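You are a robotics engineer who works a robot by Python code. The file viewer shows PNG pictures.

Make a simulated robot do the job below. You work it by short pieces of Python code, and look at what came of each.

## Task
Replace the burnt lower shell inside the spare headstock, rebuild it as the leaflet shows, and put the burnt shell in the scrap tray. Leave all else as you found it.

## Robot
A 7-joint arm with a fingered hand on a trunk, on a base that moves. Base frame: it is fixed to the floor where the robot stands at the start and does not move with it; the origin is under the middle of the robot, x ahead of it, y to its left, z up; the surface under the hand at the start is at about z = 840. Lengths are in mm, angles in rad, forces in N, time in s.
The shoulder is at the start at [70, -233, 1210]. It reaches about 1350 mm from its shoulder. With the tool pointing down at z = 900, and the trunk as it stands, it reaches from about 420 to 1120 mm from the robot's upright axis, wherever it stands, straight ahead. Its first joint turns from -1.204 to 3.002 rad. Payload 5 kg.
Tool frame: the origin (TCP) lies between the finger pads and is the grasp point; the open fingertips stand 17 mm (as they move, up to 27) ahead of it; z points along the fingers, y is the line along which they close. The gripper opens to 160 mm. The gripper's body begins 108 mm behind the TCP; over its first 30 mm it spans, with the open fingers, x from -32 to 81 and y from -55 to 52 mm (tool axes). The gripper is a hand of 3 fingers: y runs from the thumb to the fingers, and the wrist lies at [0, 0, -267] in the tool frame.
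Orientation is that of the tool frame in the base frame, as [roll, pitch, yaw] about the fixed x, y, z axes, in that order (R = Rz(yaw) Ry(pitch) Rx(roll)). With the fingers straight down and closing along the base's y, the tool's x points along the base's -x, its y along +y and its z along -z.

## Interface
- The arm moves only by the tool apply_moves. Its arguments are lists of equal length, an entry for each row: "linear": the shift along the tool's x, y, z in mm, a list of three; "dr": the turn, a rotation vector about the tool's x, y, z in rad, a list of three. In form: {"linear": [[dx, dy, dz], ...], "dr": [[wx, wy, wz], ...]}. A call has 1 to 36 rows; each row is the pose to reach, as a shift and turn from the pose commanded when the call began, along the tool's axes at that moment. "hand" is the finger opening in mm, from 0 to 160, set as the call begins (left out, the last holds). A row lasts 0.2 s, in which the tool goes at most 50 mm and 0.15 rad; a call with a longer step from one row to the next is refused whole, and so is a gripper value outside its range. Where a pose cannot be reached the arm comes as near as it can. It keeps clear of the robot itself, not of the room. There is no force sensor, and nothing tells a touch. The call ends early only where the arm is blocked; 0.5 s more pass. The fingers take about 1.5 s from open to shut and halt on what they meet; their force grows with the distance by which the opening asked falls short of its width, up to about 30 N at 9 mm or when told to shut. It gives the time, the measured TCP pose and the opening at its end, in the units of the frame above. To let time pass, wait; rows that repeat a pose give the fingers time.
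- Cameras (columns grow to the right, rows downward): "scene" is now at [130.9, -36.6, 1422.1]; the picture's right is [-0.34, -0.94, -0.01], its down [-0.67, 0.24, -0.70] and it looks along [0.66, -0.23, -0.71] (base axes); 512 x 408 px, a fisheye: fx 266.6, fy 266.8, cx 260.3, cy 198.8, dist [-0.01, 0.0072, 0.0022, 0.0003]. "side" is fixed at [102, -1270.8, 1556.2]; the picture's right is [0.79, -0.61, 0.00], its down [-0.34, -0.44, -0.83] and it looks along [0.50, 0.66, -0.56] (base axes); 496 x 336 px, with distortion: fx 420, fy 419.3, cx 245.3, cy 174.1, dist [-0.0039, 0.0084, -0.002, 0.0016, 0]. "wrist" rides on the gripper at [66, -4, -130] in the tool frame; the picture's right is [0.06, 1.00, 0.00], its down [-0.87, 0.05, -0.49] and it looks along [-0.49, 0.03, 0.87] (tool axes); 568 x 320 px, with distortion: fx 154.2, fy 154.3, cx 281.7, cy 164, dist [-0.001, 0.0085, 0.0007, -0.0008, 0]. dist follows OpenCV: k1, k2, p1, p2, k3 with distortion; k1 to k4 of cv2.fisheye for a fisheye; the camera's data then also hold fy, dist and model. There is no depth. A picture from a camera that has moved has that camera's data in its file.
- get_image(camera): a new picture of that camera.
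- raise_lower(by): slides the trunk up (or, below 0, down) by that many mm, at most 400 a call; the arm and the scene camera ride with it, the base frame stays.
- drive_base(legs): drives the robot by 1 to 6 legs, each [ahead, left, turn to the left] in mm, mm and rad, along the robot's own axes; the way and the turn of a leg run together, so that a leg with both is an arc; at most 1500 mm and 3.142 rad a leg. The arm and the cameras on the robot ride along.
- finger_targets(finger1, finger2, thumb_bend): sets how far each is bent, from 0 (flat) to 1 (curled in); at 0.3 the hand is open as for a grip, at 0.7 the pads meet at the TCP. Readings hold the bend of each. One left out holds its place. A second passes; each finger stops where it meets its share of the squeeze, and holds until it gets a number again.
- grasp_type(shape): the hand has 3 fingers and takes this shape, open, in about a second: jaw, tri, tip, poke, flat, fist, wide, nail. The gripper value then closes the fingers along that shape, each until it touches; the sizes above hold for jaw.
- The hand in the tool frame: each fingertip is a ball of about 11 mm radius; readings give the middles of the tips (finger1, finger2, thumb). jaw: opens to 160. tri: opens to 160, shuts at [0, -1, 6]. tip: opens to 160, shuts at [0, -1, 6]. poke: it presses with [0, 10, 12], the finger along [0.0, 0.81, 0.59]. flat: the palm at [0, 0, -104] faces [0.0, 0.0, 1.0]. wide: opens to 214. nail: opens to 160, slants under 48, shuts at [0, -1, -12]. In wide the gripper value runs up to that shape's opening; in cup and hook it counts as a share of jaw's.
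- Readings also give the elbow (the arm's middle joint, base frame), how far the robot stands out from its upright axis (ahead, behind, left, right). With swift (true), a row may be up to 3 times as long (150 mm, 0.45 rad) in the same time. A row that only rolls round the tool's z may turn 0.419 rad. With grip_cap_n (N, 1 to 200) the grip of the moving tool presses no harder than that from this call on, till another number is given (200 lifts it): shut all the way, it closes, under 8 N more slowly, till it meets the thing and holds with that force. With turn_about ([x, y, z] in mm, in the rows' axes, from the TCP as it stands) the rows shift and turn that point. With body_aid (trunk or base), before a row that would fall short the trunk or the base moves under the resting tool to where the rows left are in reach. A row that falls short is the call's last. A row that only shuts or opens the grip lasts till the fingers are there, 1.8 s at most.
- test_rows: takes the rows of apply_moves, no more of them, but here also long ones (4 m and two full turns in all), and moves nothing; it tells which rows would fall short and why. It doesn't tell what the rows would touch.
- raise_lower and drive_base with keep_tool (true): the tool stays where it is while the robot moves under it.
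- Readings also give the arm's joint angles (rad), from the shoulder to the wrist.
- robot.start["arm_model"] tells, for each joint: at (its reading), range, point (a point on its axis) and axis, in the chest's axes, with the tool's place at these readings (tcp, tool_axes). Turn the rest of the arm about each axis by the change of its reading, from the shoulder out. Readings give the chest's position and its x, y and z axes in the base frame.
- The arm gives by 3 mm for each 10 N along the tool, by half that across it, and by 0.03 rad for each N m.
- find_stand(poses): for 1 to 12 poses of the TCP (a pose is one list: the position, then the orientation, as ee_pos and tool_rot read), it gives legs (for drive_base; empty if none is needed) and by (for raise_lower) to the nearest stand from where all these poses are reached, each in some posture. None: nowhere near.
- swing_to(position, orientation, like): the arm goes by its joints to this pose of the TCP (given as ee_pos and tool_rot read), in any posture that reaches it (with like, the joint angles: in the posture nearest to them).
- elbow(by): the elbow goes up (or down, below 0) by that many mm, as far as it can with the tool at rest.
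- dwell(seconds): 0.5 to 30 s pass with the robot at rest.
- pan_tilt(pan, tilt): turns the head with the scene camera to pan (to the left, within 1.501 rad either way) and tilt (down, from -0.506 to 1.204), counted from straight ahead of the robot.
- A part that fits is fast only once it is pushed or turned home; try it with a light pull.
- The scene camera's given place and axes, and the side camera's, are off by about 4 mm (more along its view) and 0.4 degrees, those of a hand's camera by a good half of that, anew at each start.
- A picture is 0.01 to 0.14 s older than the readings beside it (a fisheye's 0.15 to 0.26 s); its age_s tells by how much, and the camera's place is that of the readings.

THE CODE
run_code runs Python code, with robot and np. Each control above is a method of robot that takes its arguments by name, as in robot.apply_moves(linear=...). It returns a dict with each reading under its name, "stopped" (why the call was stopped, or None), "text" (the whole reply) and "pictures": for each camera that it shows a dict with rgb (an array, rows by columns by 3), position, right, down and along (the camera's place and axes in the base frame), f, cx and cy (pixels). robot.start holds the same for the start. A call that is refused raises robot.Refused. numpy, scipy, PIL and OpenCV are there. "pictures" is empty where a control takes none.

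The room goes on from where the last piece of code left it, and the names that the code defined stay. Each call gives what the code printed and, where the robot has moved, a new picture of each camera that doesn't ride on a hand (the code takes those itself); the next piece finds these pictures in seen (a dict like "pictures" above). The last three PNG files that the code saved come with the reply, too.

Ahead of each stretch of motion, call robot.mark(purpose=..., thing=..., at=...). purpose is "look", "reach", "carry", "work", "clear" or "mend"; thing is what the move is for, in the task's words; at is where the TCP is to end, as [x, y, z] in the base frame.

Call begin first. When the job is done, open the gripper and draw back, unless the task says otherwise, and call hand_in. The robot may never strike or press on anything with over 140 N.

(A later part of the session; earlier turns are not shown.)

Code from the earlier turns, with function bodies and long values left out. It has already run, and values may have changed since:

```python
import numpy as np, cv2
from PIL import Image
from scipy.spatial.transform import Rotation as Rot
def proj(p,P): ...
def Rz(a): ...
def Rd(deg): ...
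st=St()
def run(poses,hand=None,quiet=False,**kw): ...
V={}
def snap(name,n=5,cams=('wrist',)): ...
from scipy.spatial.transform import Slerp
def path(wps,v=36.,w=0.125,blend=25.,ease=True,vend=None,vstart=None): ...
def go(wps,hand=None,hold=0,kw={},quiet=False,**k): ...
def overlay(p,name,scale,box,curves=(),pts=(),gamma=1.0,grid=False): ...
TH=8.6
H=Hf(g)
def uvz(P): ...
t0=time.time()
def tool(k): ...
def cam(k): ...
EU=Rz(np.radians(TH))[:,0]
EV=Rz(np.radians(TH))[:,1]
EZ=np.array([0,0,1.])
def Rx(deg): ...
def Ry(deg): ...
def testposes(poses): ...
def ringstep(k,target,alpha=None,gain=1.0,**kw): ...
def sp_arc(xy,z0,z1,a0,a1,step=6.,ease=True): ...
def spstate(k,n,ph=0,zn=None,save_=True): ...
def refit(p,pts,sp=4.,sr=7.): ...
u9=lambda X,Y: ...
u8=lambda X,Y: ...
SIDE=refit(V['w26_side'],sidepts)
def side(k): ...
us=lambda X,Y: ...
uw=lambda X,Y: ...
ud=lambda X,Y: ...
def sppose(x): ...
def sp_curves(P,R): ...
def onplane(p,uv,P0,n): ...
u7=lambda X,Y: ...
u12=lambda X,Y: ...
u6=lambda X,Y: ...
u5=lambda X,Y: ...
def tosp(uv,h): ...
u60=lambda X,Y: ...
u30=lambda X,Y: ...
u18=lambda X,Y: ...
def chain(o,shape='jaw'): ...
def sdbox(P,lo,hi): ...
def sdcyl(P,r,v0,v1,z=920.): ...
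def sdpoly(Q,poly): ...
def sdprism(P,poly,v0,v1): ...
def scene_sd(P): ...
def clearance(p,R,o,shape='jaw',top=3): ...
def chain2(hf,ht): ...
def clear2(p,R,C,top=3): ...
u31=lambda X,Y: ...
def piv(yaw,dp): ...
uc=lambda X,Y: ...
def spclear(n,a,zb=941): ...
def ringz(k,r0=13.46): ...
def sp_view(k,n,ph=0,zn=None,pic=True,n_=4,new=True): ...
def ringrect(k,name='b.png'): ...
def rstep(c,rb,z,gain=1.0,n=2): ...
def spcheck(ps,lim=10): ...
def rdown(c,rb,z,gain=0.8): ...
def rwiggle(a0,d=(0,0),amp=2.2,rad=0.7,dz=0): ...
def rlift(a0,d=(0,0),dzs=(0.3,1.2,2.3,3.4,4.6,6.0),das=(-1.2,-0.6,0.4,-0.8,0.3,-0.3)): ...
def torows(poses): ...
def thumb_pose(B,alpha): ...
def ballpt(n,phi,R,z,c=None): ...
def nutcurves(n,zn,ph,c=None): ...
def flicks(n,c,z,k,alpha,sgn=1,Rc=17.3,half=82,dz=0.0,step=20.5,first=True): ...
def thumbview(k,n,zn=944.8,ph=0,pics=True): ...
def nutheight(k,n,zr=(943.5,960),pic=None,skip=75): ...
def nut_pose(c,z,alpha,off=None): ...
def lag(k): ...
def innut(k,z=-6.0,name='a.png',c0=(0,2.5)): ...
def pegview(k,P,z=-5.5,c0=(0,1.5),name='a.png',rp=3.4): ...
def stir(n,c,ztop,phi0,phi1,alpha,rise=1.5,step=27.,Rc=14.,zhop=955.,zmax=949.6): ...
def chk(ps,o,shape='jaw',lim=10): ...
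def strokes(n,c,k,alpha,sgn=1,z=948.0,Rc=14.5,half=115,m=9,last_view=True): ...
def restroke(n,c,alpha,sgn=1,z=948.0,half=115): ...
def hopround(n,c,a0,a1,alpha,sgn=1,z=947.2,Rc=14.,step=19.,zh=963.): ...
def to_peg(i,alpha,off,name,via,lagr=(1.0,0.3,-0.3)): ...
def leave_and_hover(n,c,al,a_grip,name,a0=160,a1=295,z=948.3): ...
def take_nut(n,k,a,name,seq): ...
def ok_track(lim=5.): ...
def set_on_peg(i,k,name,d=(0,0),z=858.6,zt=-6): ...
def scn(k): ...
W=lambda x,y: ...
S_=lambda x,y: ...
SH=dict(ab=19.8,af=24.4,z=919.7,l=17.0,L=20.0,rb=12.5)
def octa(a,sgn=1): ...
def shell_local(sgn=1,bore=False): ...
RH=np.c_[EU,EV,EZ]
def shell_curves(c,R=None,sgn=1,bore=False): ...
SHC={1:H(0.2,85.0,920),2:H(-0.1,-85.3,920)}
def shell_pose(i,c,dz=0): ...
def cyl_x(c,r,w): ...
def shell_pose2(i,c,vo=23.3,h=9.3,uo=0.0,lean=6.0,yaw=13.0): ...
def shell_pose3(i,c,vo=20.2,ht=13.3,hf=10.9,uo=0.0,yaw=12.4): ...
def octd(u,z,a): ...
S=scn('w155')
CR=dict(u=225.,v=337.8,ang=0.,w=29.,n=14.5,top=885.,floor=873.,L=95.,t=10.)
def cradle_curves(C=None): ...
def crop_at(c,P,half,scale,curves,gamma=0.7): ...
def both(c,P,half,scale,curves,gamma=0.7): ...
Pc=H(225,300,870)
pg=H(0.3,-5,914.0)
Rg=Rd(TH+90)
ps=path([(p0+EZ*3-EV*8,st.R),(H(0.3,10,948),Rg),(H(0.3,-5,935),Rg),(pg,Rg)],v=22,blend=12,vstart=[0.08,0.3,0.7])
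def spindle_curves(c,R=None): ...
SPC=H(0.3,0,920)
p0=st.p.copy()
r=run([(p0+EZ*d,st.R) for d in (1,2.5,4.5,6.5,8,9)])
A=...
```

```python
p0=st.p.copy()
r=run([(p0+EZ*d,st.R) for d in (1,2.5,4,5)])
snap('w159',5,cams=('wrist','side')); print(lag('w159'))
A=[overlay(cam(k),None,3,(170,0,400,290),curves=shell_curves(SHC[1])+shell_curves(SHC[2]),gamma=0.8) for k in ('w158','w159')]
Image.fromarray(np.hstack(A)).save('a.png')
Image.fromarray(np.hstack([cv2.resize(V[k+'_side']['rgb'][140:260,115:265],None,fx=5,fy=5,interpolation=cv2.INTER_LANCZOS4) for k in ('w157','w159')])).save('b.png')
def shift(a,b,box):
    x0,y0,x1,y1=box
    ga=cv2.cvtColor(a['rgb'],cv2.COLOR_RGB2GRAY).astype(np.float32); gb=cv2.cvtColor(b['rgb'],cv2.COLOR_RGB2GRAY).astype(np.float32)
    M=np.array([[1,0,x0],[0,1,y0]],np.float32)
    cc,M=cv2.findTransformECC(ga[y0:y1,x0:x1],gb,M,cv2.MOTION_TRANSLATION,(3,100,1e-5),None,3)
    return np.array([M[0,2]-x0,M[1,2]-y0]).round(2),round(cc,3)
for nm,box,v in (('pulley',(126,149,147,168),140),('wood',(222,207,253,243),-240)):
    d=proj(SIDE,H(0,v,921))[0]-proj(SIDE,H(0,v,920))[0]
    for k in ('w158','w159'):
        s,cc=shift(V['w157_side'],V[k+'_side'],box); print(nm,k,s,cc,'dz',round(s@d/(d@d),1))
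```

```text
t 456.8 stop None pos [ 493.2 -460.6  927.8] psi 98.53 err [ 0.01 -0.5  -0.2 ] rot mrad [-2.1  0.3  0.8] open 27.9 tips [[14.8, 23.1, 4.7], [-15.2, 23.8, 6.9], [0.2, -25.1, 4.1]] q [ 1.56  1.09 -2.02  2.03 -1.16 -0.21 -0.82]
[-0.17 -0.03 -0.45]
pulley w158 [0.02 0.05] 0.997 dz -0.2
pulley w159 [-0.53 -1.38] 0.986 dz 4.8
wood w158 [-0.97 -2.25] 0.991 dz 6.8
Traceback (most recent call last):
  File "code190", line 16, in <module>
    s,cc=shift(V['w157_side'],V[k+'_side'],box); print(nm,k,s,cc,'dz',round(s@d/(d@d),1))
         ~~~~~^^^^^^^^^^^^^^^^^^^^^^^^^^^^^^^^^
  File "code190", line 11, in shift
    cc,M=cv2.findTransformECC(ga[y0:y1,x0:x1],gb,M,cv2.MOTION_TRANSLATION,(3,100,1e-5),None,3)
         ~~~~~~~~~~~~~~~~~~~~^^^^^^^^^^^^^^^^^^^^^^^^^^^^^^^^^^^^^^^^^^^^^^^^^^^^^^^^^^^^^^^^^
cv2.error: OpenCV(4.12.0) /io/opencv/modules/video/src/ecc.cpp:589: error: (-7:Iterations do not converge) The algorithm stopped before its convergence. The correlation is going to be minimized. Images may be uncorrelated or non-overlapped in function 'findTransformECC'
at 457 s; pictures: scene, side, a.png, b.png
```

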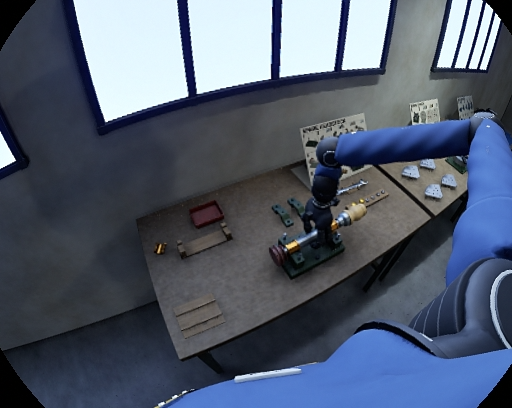

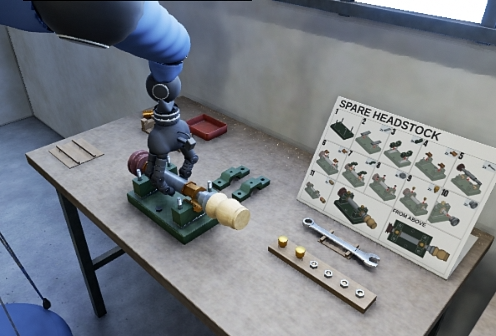

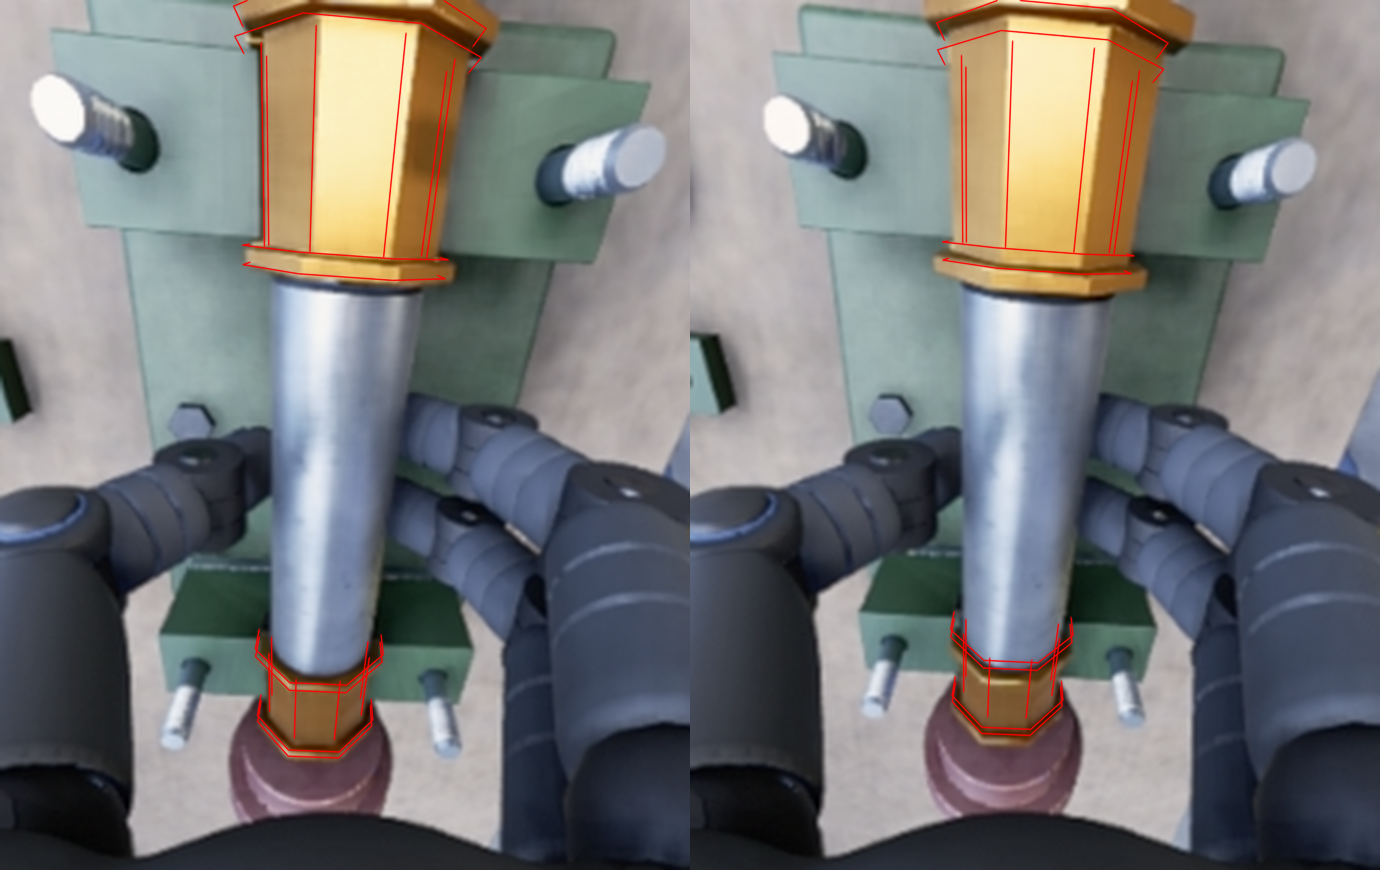

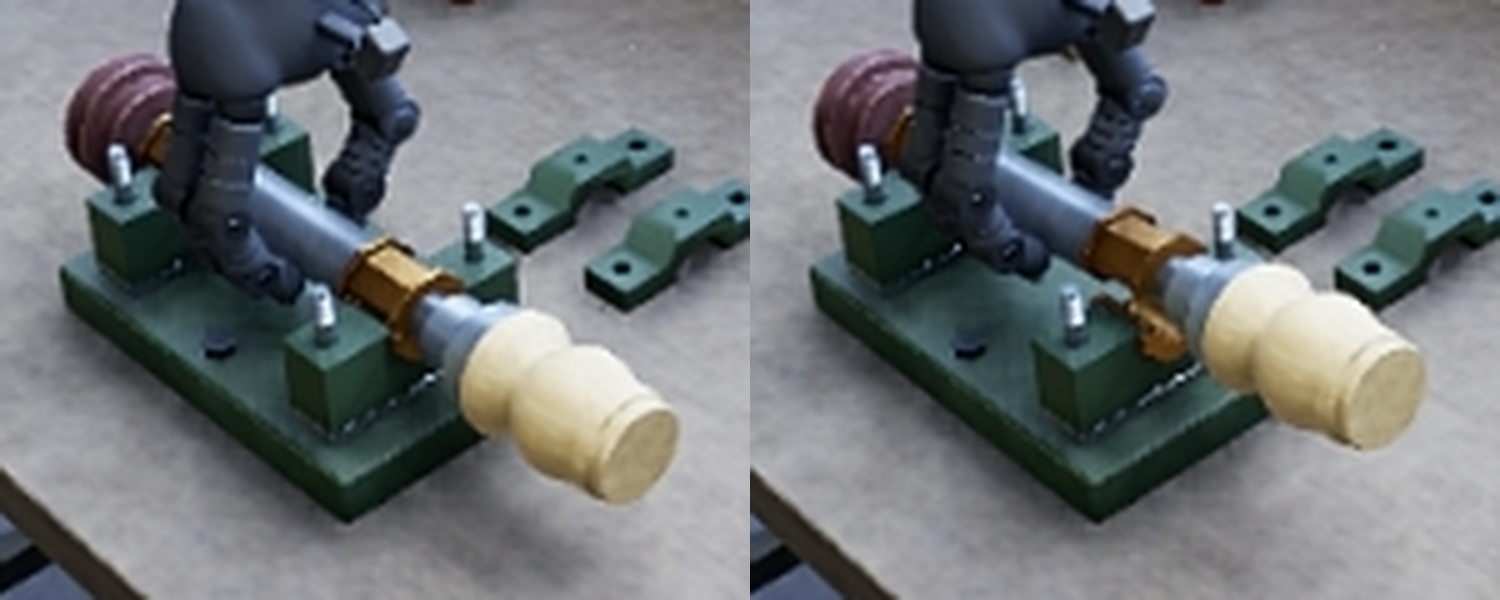

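```python
t0=robot.get_image(camera='wrist')['t']
snap('w160',5,cams=('wrist','side'))
t1=robot.get_image(camera='wrist')['t']; print(t0,t1)
for nm,box,v in (('pulley',(126,147,147,166),140),('wood',(222,197,253,233),-240)):
    d=proj(SIDE,H(0,v,921))[0]-proj(SIDE,H(0,v,920))[0]
    s,cc=shift(V['w159_side'],V['w160_side'],box); print(nm,s,cc,'dz',round(s@d/(d@d),1))
print(shift(V['w159'],V['w160'],(250,220,300,268)),shift(V['w159'],V['w160'],(250,60,325,105)))
A=[overlay(cam(k),None,3,(170,0,400,290),gamma=0.8) for k in ('w159','w160')]
Image.fromarray(np.hstack(A)).save('a.png')
Image.fromarray(np.hstack([cv2.resize(V[k+'_side']['rgb'][140:260,115:265],None,fx=5,fy=5,interpolation=cv2.INTER_LANCZOS4) for k in ('w159','w160')])).save('b.png')
```

```text
Traceback (most recent call last):
  File "code191", line 1, in <module>
    t0=robot.get_image(camera='wrist')['t']
       ~~~~~~~~~~~~~~~~~~~~~~~~~~~~~~~^^^^^
KeyError: 't'
at 457 s; pictures: none, as the robot has not moved
```

```python
snap('w160',5,cams=('wrist','side'))
A=[overlay(cam(k),None,3,(170,0,400,290),gamma=0.8) for k in ('w159','w160')]
Image.fromarray(np.hstack(A)).save('a.png')
Image.fromarray(np.hstack([cv2.resize(V[k+'_side']['rgb'][140:260,115:265],None,fx=5,fy=5,interpolation=cv2.INTER_LANCZOS4) for k in ('w159','w160')])).save('b.png')
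for nm,box,v in (('pulley',(126,147,147,166),140),('wood',(222,197,253,233),-240)):
    d=proj(SIDE,H(0,v,921))[0]-proj(SIDE,H(0,v,920))[0]
    s,cc=shift(V['w159_side'],V['w160_side'],box); print(nm,s,cc,'dz',round(s@d/(d@d),1))
print(shift(V['w159'],V['w160'],(250,220,300,268)),shift(V['w159'],V['w160'],(250,60,325,105)))
```

```text
pulley [ 0.03 -0.03] 1.0 dz 0.1
wood [0.03 0.06] 0.998 dz -0.2
(array([-0.05,  0.01], dtype=float32), 0.996) (array([ 0.01, -0.  ], dtype=float32), 1.0)
at 457 s; pictures: a.png, b.png
```

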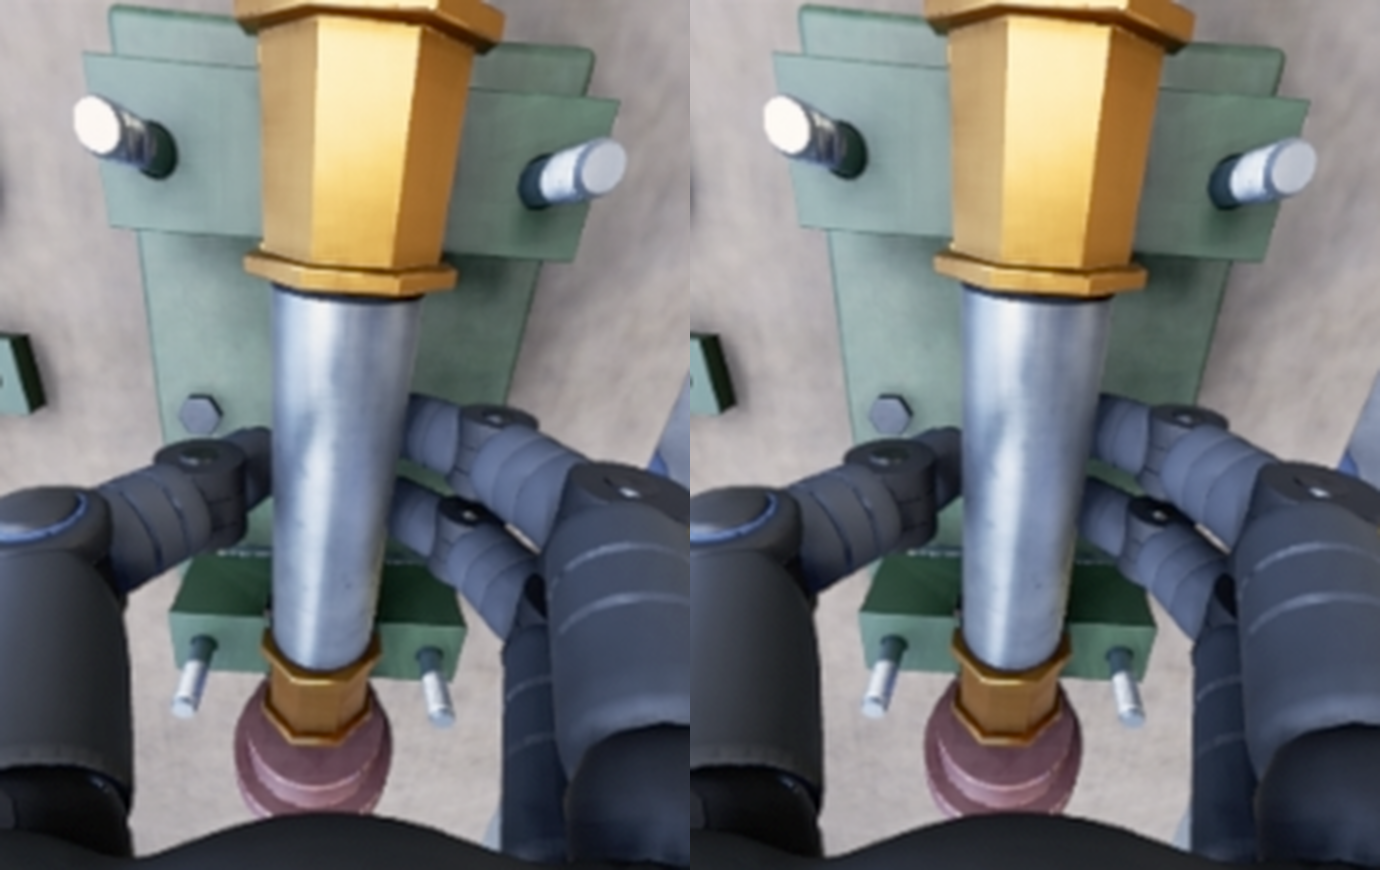

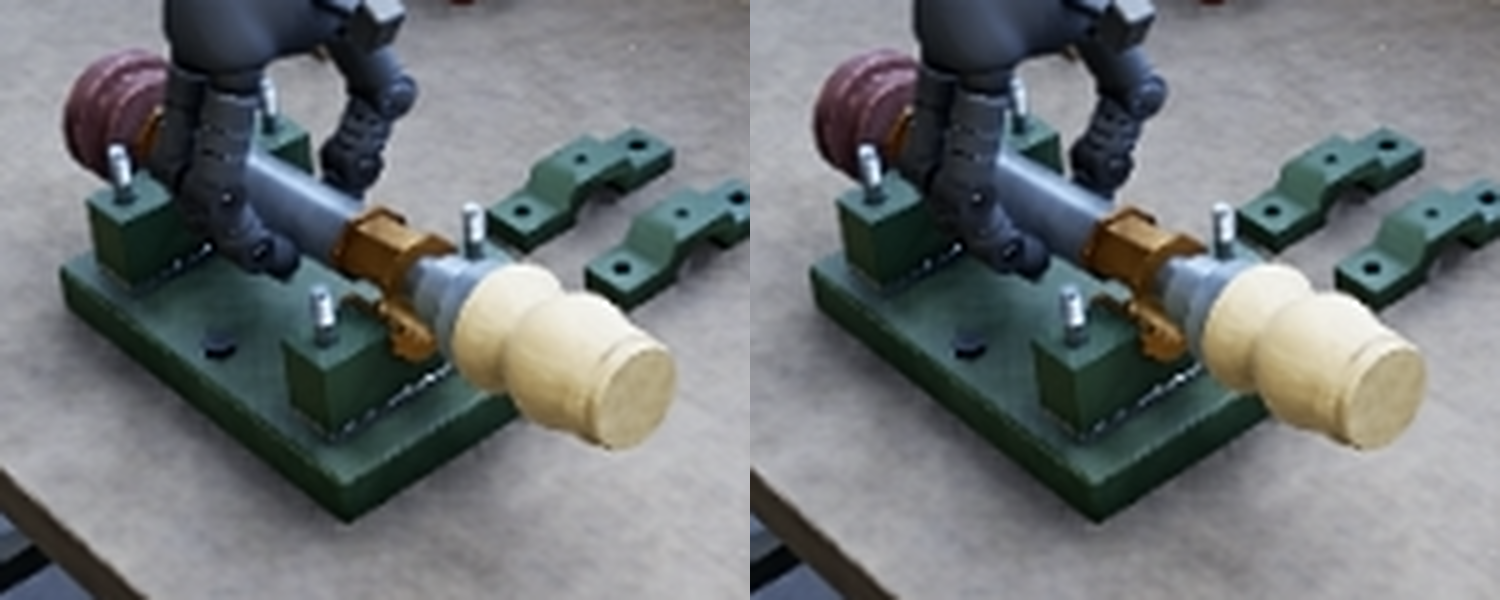

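```python
def Ru(deg): return Rot.from_rotvec(np.radians(deg)*EU).as_matrix()
def Rv(deg): return Rot.from_rotvec(np.radians(deg)*EV).as_matrix()
Rl=Ru(4.2)@Rd(TH+90)
r=go([(st.p+EZ*14,Slerp([0,1],Rot.from_matrix([st.R,Rl]))(0.6).as_matrix()),(H(0.3,-5,978),Rl)],v=9,w=0.02,vstart=[0.2,0.45,0.75],vend=[0.7,0.45,0.2])
snap('w161',5,cams=('wrist','side','scene')); print(lag('w161'))
A=[overlay(cam(k),None,3,(170,0,400,290),gamma=0.8) for k in ('w160','w161')]
Image.fromarray(np.hstack(A)).save('a.png')
Image.fromarray(np.hstack([cv2.resize(V[k+'_side']['rgb'][120:260,115:265],None,fx=5,fy=5,interpolation=cv2.INTER_LANCZOS4) for k in ('w160','w161')])).save('b.png')
print(shift(V['w160'],V['w161'],(255,225,295,268)),shift(V['w160'],V['w161'],(260,60,315,105)))
```

```text
t 459.3 stop None pos [ 492.  -459.1  979.1] psi 98.64 err [-1.19  1.    1.1 ] rot mrad [-2.2 -0.9  2.7] open 27.8 tips [[14.8, 23.1, 4.7], [-15.2, 23.8, 6.9], [0.2, -25.1, 4.1]] q [ 1.63  1.15 -2.    2.06 -1.18 -0.1  -0.84]
[-0.44  0.51  0.37]
(array([-0.03, -0.51], dtype=float32), 0.95) (array([-0.18,  0.23], dtype=float32), 0.978)
at 459 s; pictures: scene, side, a.png, b.png
```

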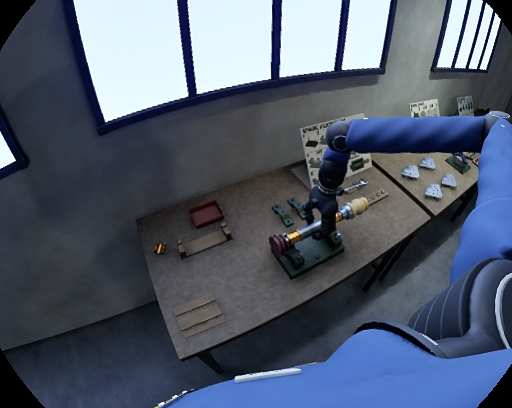

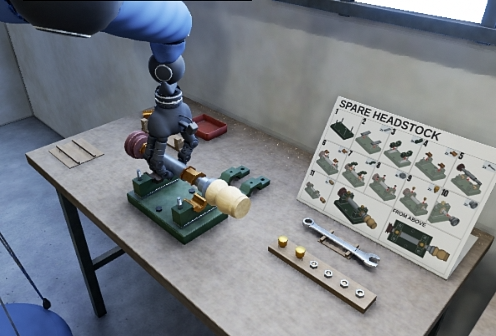

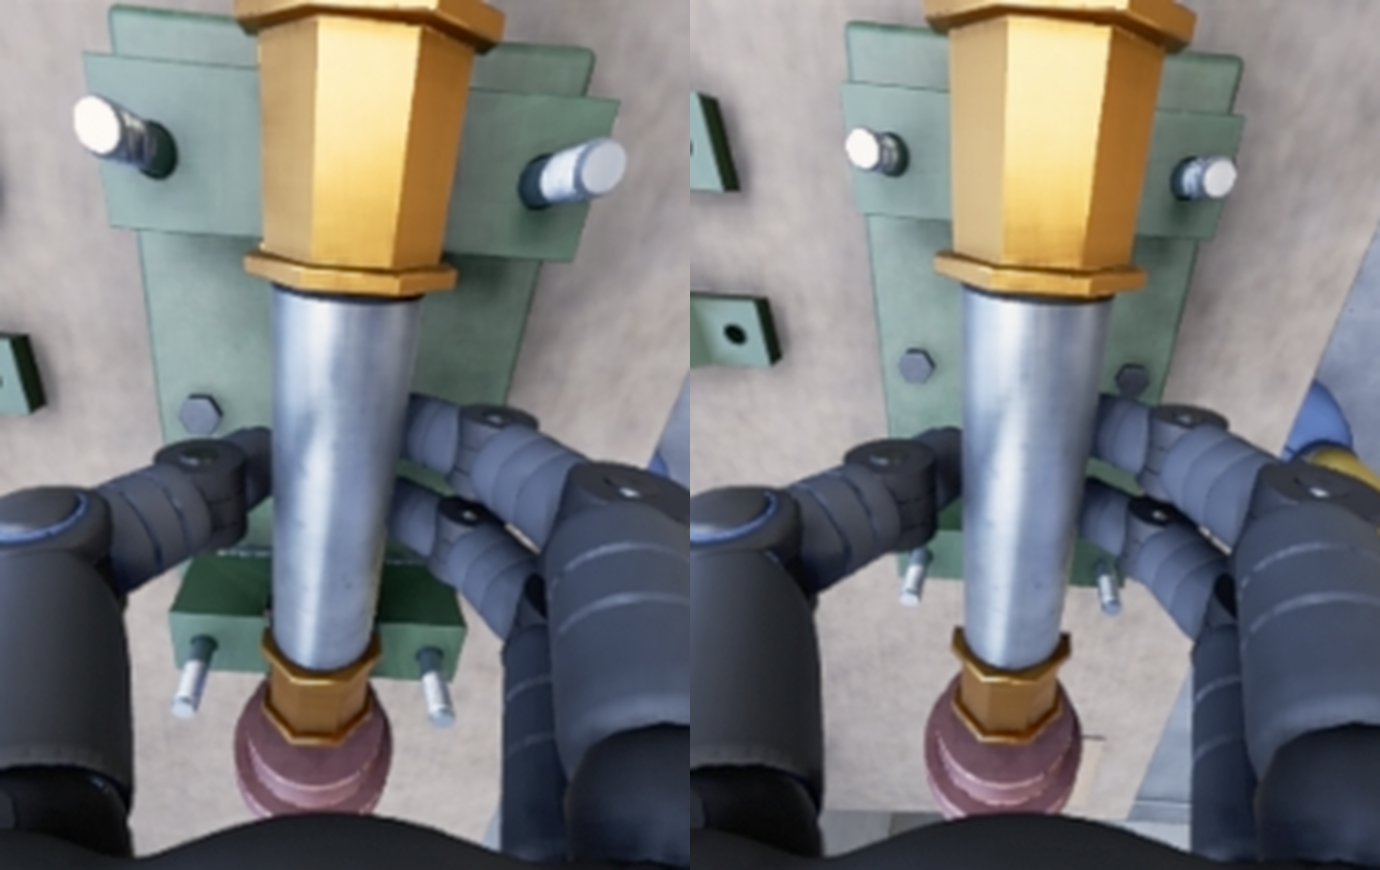

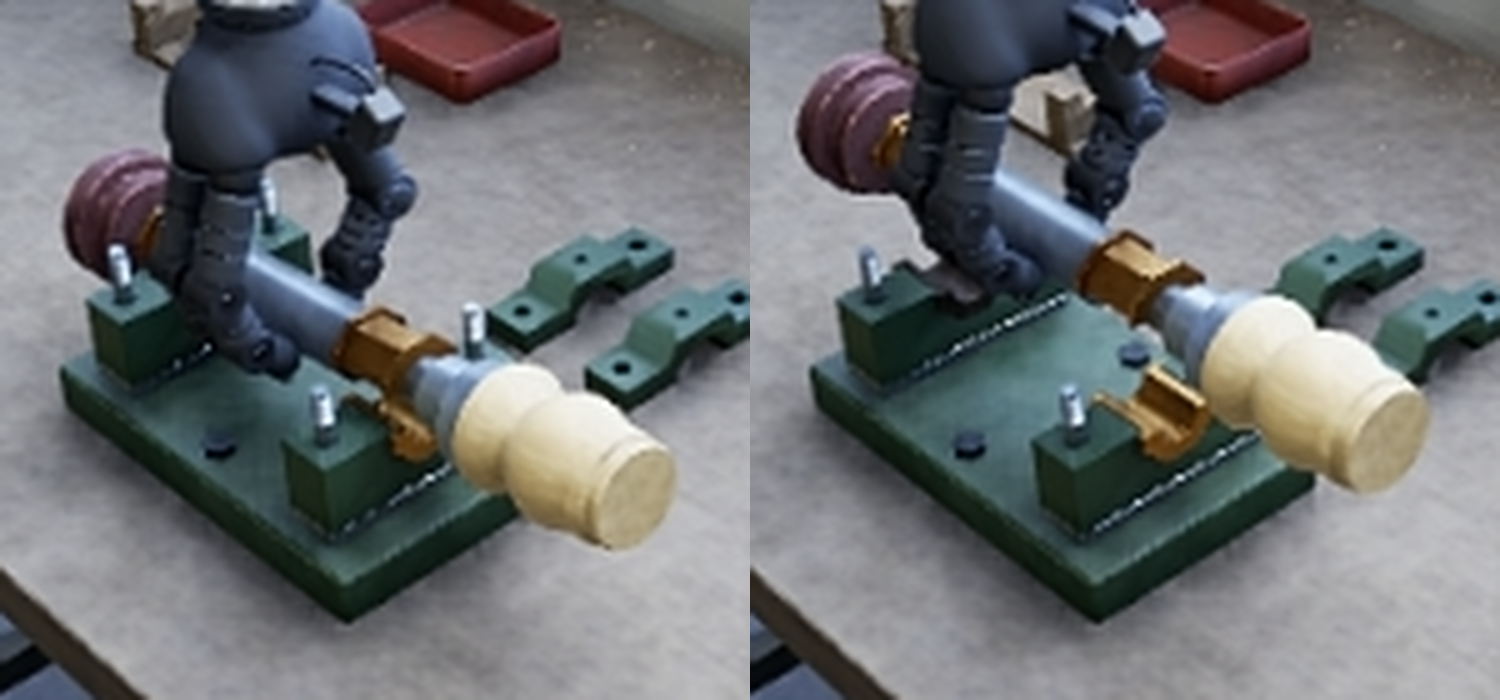

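```python
SH['af']=23.2
def spindle_model(c,R,rolls=(0,0),dv=(0,0)):
    cs=[]; t=np.linspace(0,2*np.pi,37)
    for v,rr in [(-61,19),(61,19),(119,31),(131,31),(145,37),(157,37),(-262,27)]: cs.append((np.asarray(c)+np.c_[rr*np.cos(t),0*t+v,rr*np.sin(t)]@R.T,(0,255,255)))
    for s,ro,d in zip((1,-1),rolls,dv): cs+=shell_curves(np.asarray(c)+R[:,1]*(85.1*s+d),R@Ry(ro))
    return cs
pt,Rt=tool('w157'); c0=Rt.T@(H(0.3,0,920)-pt); print(c0)
pt,Rt=tool('w161'); 
RS=Rd(TH+90).T@Ru(-4.2)@RH
cS=c0+np.array([0,0,0.5])
def showsp(k,cS,RS,rolls=(0,0),dv=(0,0)):
    pt,Rt=tool(k); cs=spindle_model(pt+Rt@cS,Rt@RS,rolls,dv)
    a=overlay(cam(k),None,4,(215,0,365,280),curves=cs,gamma=0.8)
    return a,cs
a,cs=showsp('w161',cS,RS); Image.fromarray(a).save('a.png')
overlay(side('w161'),'b.png',8,(115,120,265,230),curves=cs)
pt,Rt=tool('w161'); print(uvz(pt+Rt@cS),(Rt@RS[:,1])@RH)
```

```text
[-4.46  0.52 -6.22]
code12:11: RuntimeWarning: invalid value encountered in cast
  cv2.polylines(im,[np.round(T(proj(p,c))*16).astype(np.int32)],False,col,1,cv2.LINE_AA,4)
[ -0.6   -0.39 984.39] [-0.  1. -0.]
at 459 s; pictures: a.png, b.png
```

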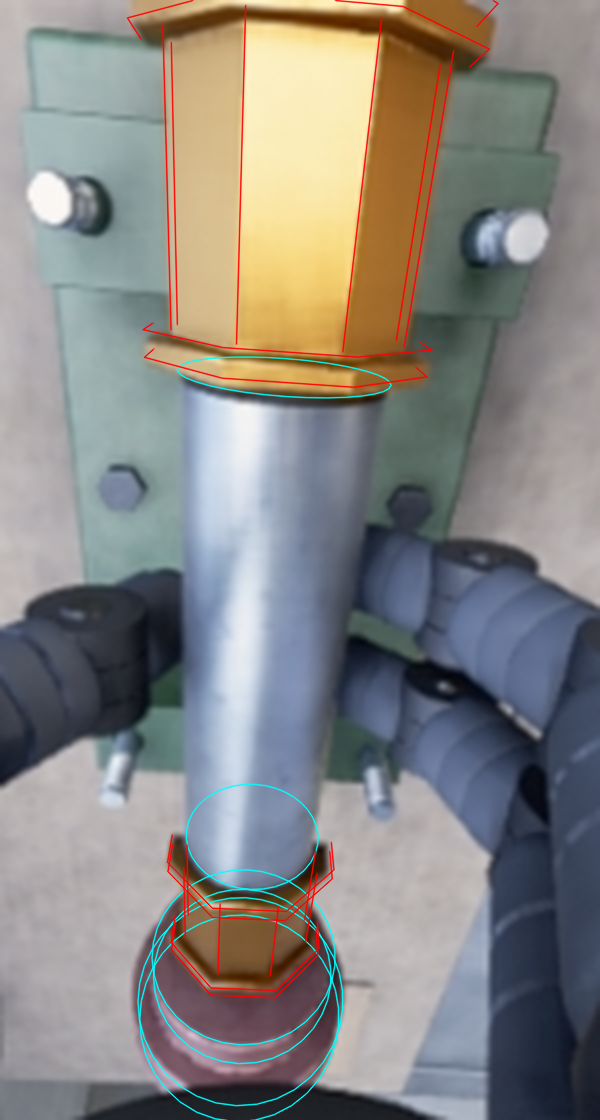

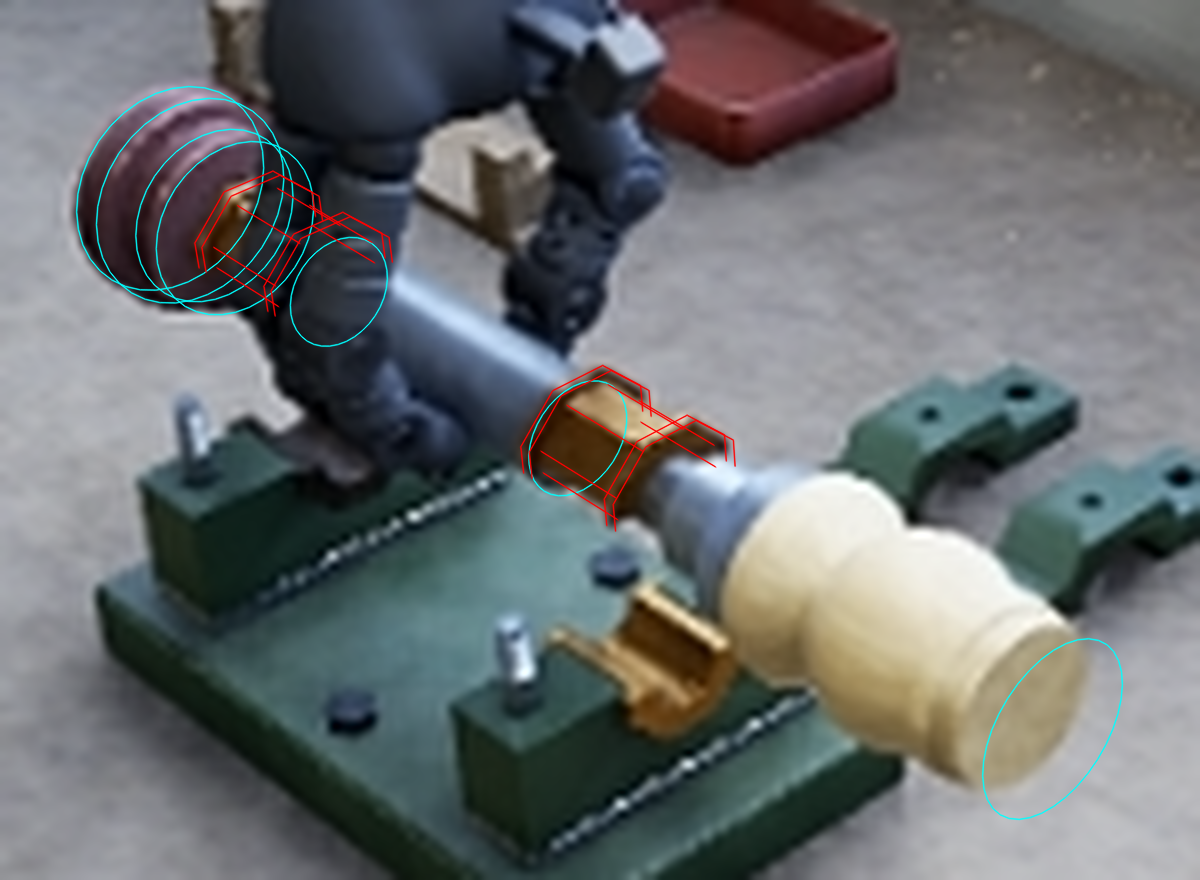

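```python
cS=np.array([-4.6,0.2,-5.5]); RS=RS@Rz(np.radians(-0.2))
Rl=RH@RS.T
def sp_pose(c,R=None): 
    R=Rl if R is None else R; return np.asarray(c)-R@cS,R
tgt=H(CR['u'],CR['v'],885.5)
robot.mark(purpose="carry",thing="spindle",at=list(sp_pose(tgt)[0]))
wps=[sp_pose(H(105,25,992)),sp_pose(H(221.3,270,965)),sp_pose(tgt+EZ*45-EV*0),sp_pose(tgt+EZ*24)]
ps=path(wps,v=26,blend=60,vstart=[0.12,0.3,0.5,0.7,0.88],vend=[0.85,0.65,0.45,0.3,0.18,0.08])
print(len(ps)); print(testposes(ps)['text'][:300] if isinstance(testposes(ps),dict) else '')
r=run(ps)
snap('w162',6,cams=('wrist','side')); print(lag('w162'))
pt,Rt=tool('w162'); cs=spindle_model(pt+Rt@cS,Rt@RS,(0,-3)); print(uvz(pt+Rt@cS),(Rt@RS[:,1])@RH)
cr=[(c,(0,255,0)) for c in cradle_curves()]
overlay(cam('w162'),'a.png',4,(195,0,385,280),curves=cs[:6]+cs[7:]+cr,gamma=0.8)
Image.fromarray(both(side('w162'),tgt-EV*40,(50,36),7,cs+cr)).save('b.png')
```

```text
25

t 464.6 stop None pos [661.  -90.1 902. ] psi 98.64 err [-0.8   0.78 -1.68] rot mrad [-2.4  0.2 -0.7] open 27.8 tips [[14.3, 22.8, 5.0], [-15.2, 23.8, 6.9], [0.2, -25.1, 4.1]] q [ 1.47  0.41 -1.91  1.6  -1.14 -0.07 -0.54]
[-0.58  0.12 -1.31]
[220.75 339.72 908.18] [ 0.  1. -0.]
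(122, 94, 222, 166)
at 465 s; pictures: scene, side, a.png, b.png
```

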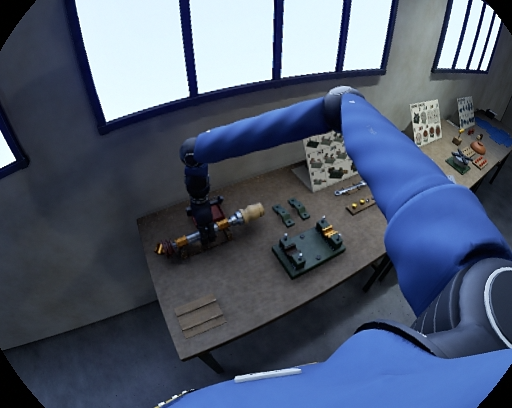

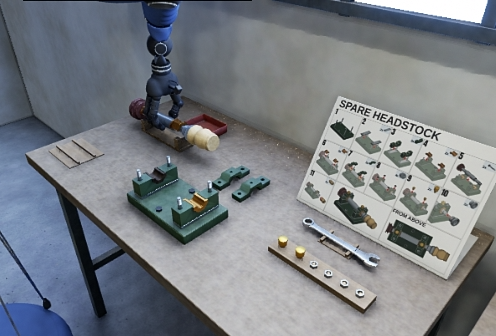

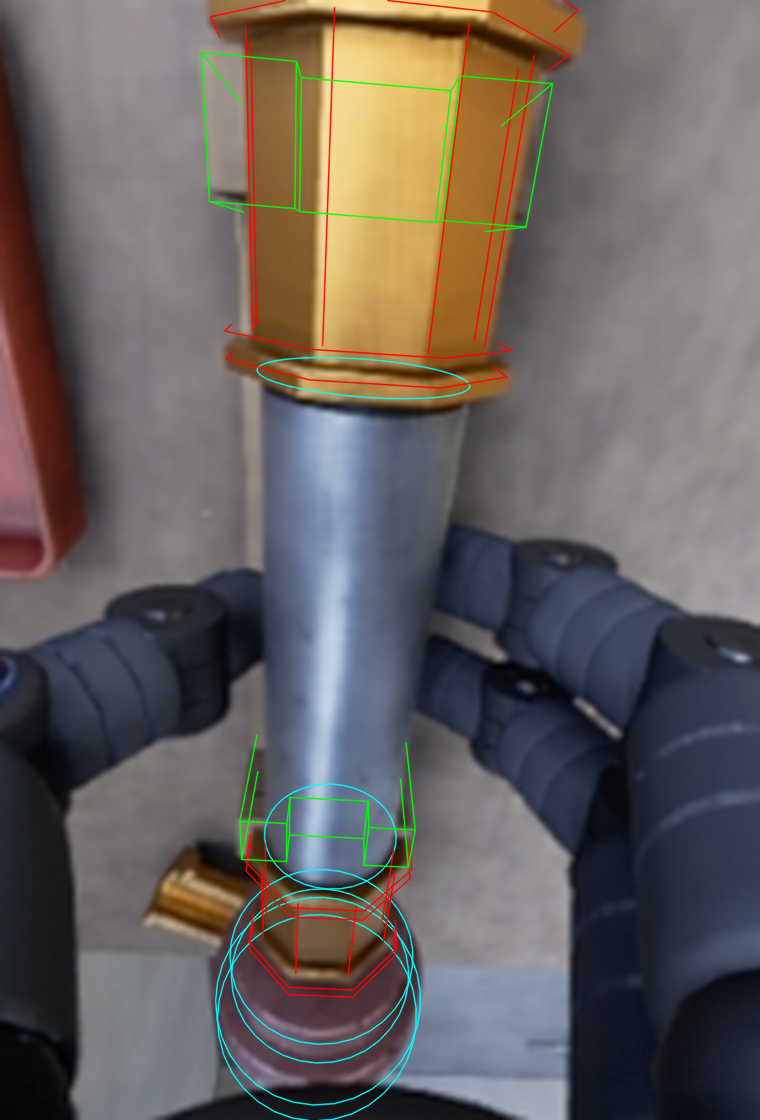

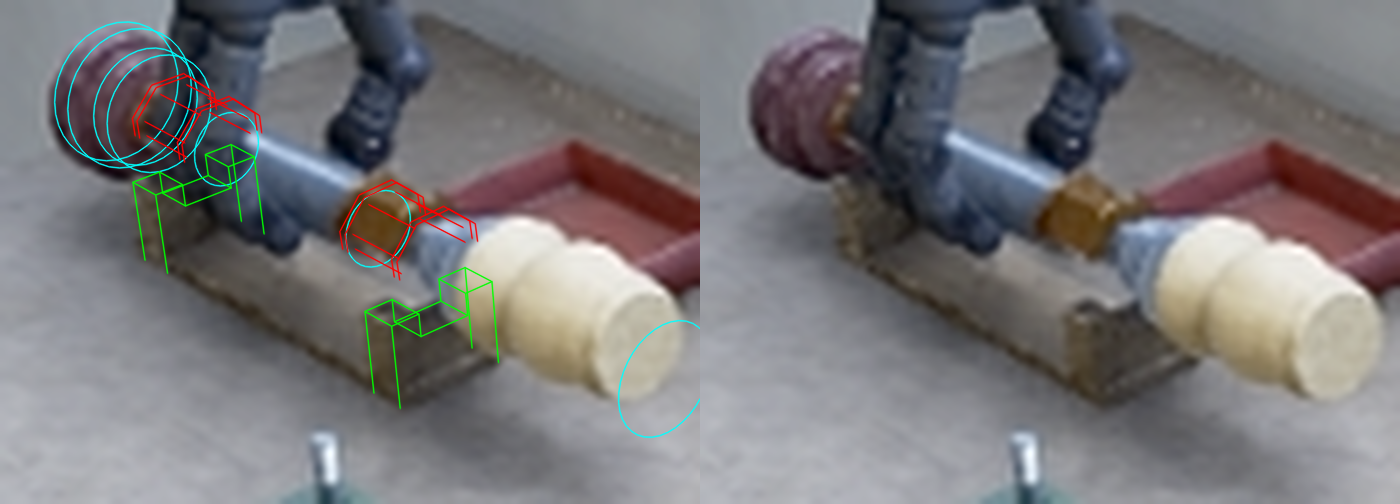

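```python
c=cam('w162')
a=np.vstack([overlay(c,None,9,(235,0,345,65),curves=cc,gamma=0.7) for cc in (cr,[])]); Image.fromarray(a).save('a.png')
a=np.hstack([overlay(c,None,10,(245,175,310,240),curves=cc,gamma=0.6) for cc in (cr,[])]); Image.fromarray(a).save('b.png')
best=[]
for pit in (1.0,1.5,2.0):
    RS2=RS@Rx(-pit); cs=spindle_model(pt+Rt@(cS+[0,0,0.3]),Rt@RS2,(0,-1))
    best.append(overlay(c,None,3,(215,0,365,280),curves=cs[:6]+cs[7:],gamma=0.8))
Image.fromarray(np.hstack(best)).save('c.png')
```

```text
at 465 s; pictures: a.png, b.png, c.png
```

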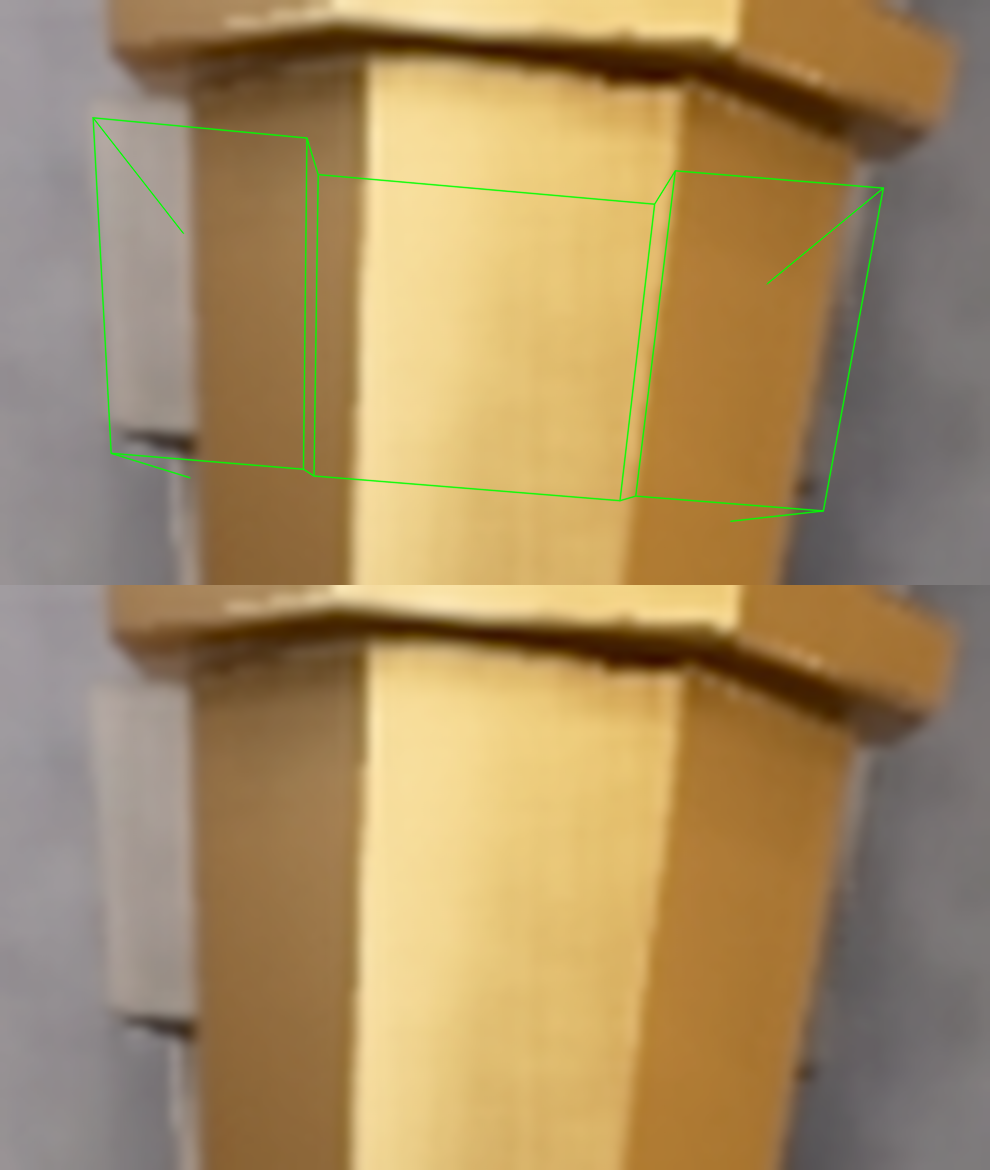

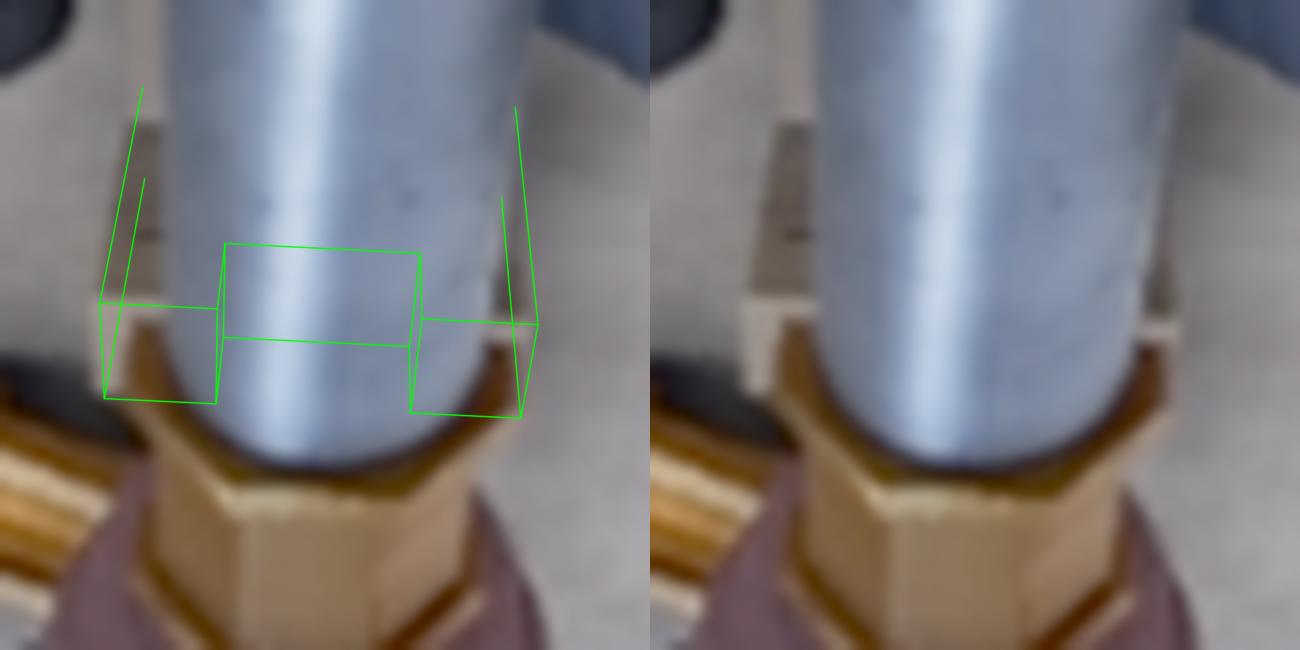

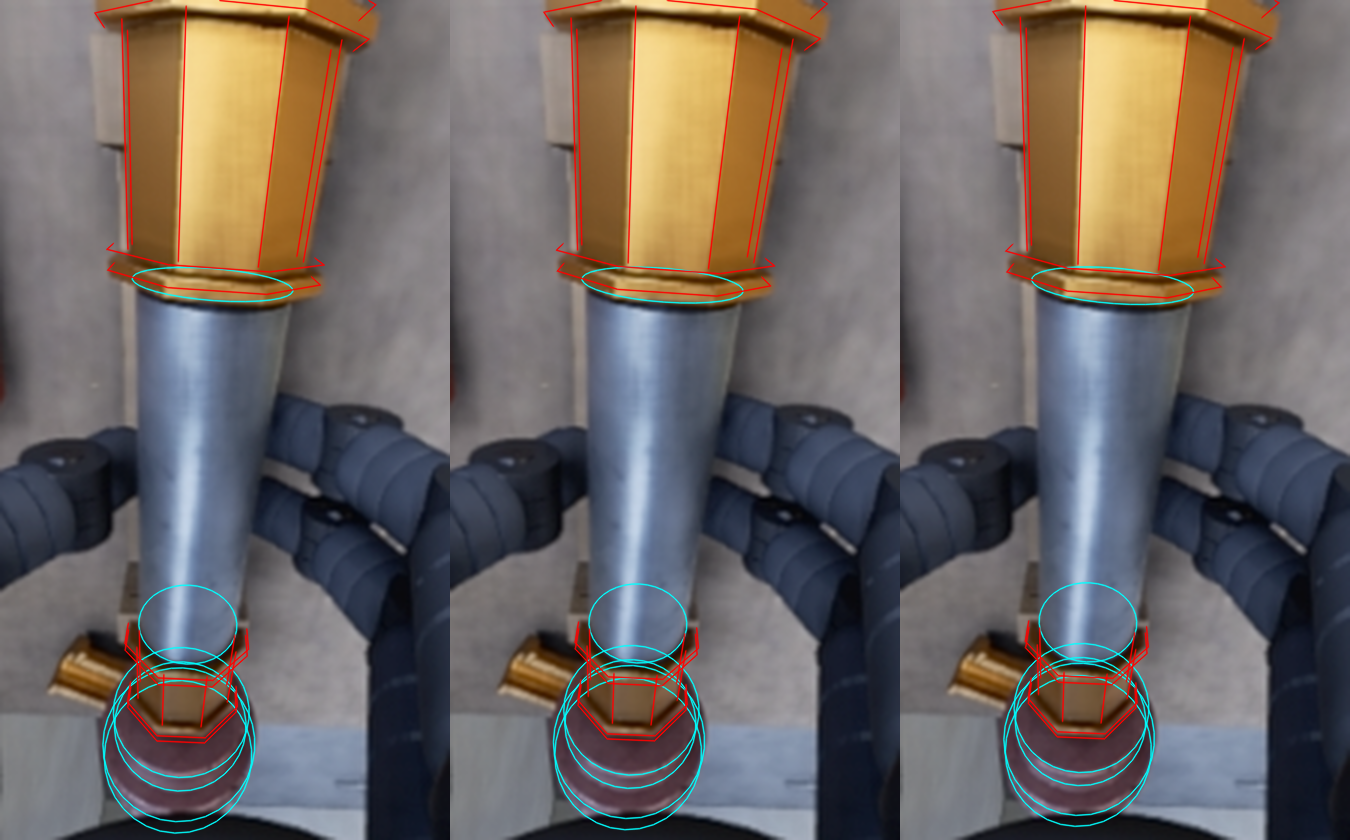

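```python
CR.update(u=222.2,v=338.3,w=29.5)
RS=RS@Rx(-1.6); cS=cS+[-0.3,0.1,0.3]; Rl=RH@RS.T
tgt=H(CR['u'],CR['v'],885.5); off=-lag('w162')*[1,1,0]
p,R=sp_pose(tgt+off)
r=go([(p+EZ*16,R),(p+EZ*0.0,R)],v=5,w=0.012,blend=4,vstart=[0.3,0.7],vend=[0.75,0.55,0.4,0.25])
snap('w163',6,cams=('wrist','side')); print(lag('w163'))
pt,Rt=tool('w163'); cs=spindle_model(pt+Rt@cS,Rt@RS,(0,-1)); print(uvz(pt+Rt@cS),(Rt@RS[:,1])@RH)
cr=[(c,(0,255,0)) for c in cradle_curves()]
Image.fromarray(np.hstack([overlay(cam('w163'),None,4,(205,0,375,280),curves=cc,gamma=0.8) for cc in (cs[:6]+cs[7:]+cr,[])])).save('a.png')
Image.fromarray(both(side('w163'),tgt-EV*40,(50,36),7,cs+cr)).save('b.png')
```

```text
t 466.6 stop None pos [663.5 -91.4 881.1] psi 98.78 err [-0.07  0.8   1.27] rot mrad [2.2 4.  1.7] open 27.8 tips [[14.3, 22.8, 5.0], [-15.2, 23.8, 6.9], [0.2, -25.1, 4.1]] q [ 1.44  0.42 -1.9   1.57 -1.1  -0.07 -0.58]
[-0.19  0.08  0.46]
[222.6  338.19 885.97] [-0.  1.  0.]
(122, 94, 222, 166)
at 467 s; pictures: scene, side, a.png, b.png
```

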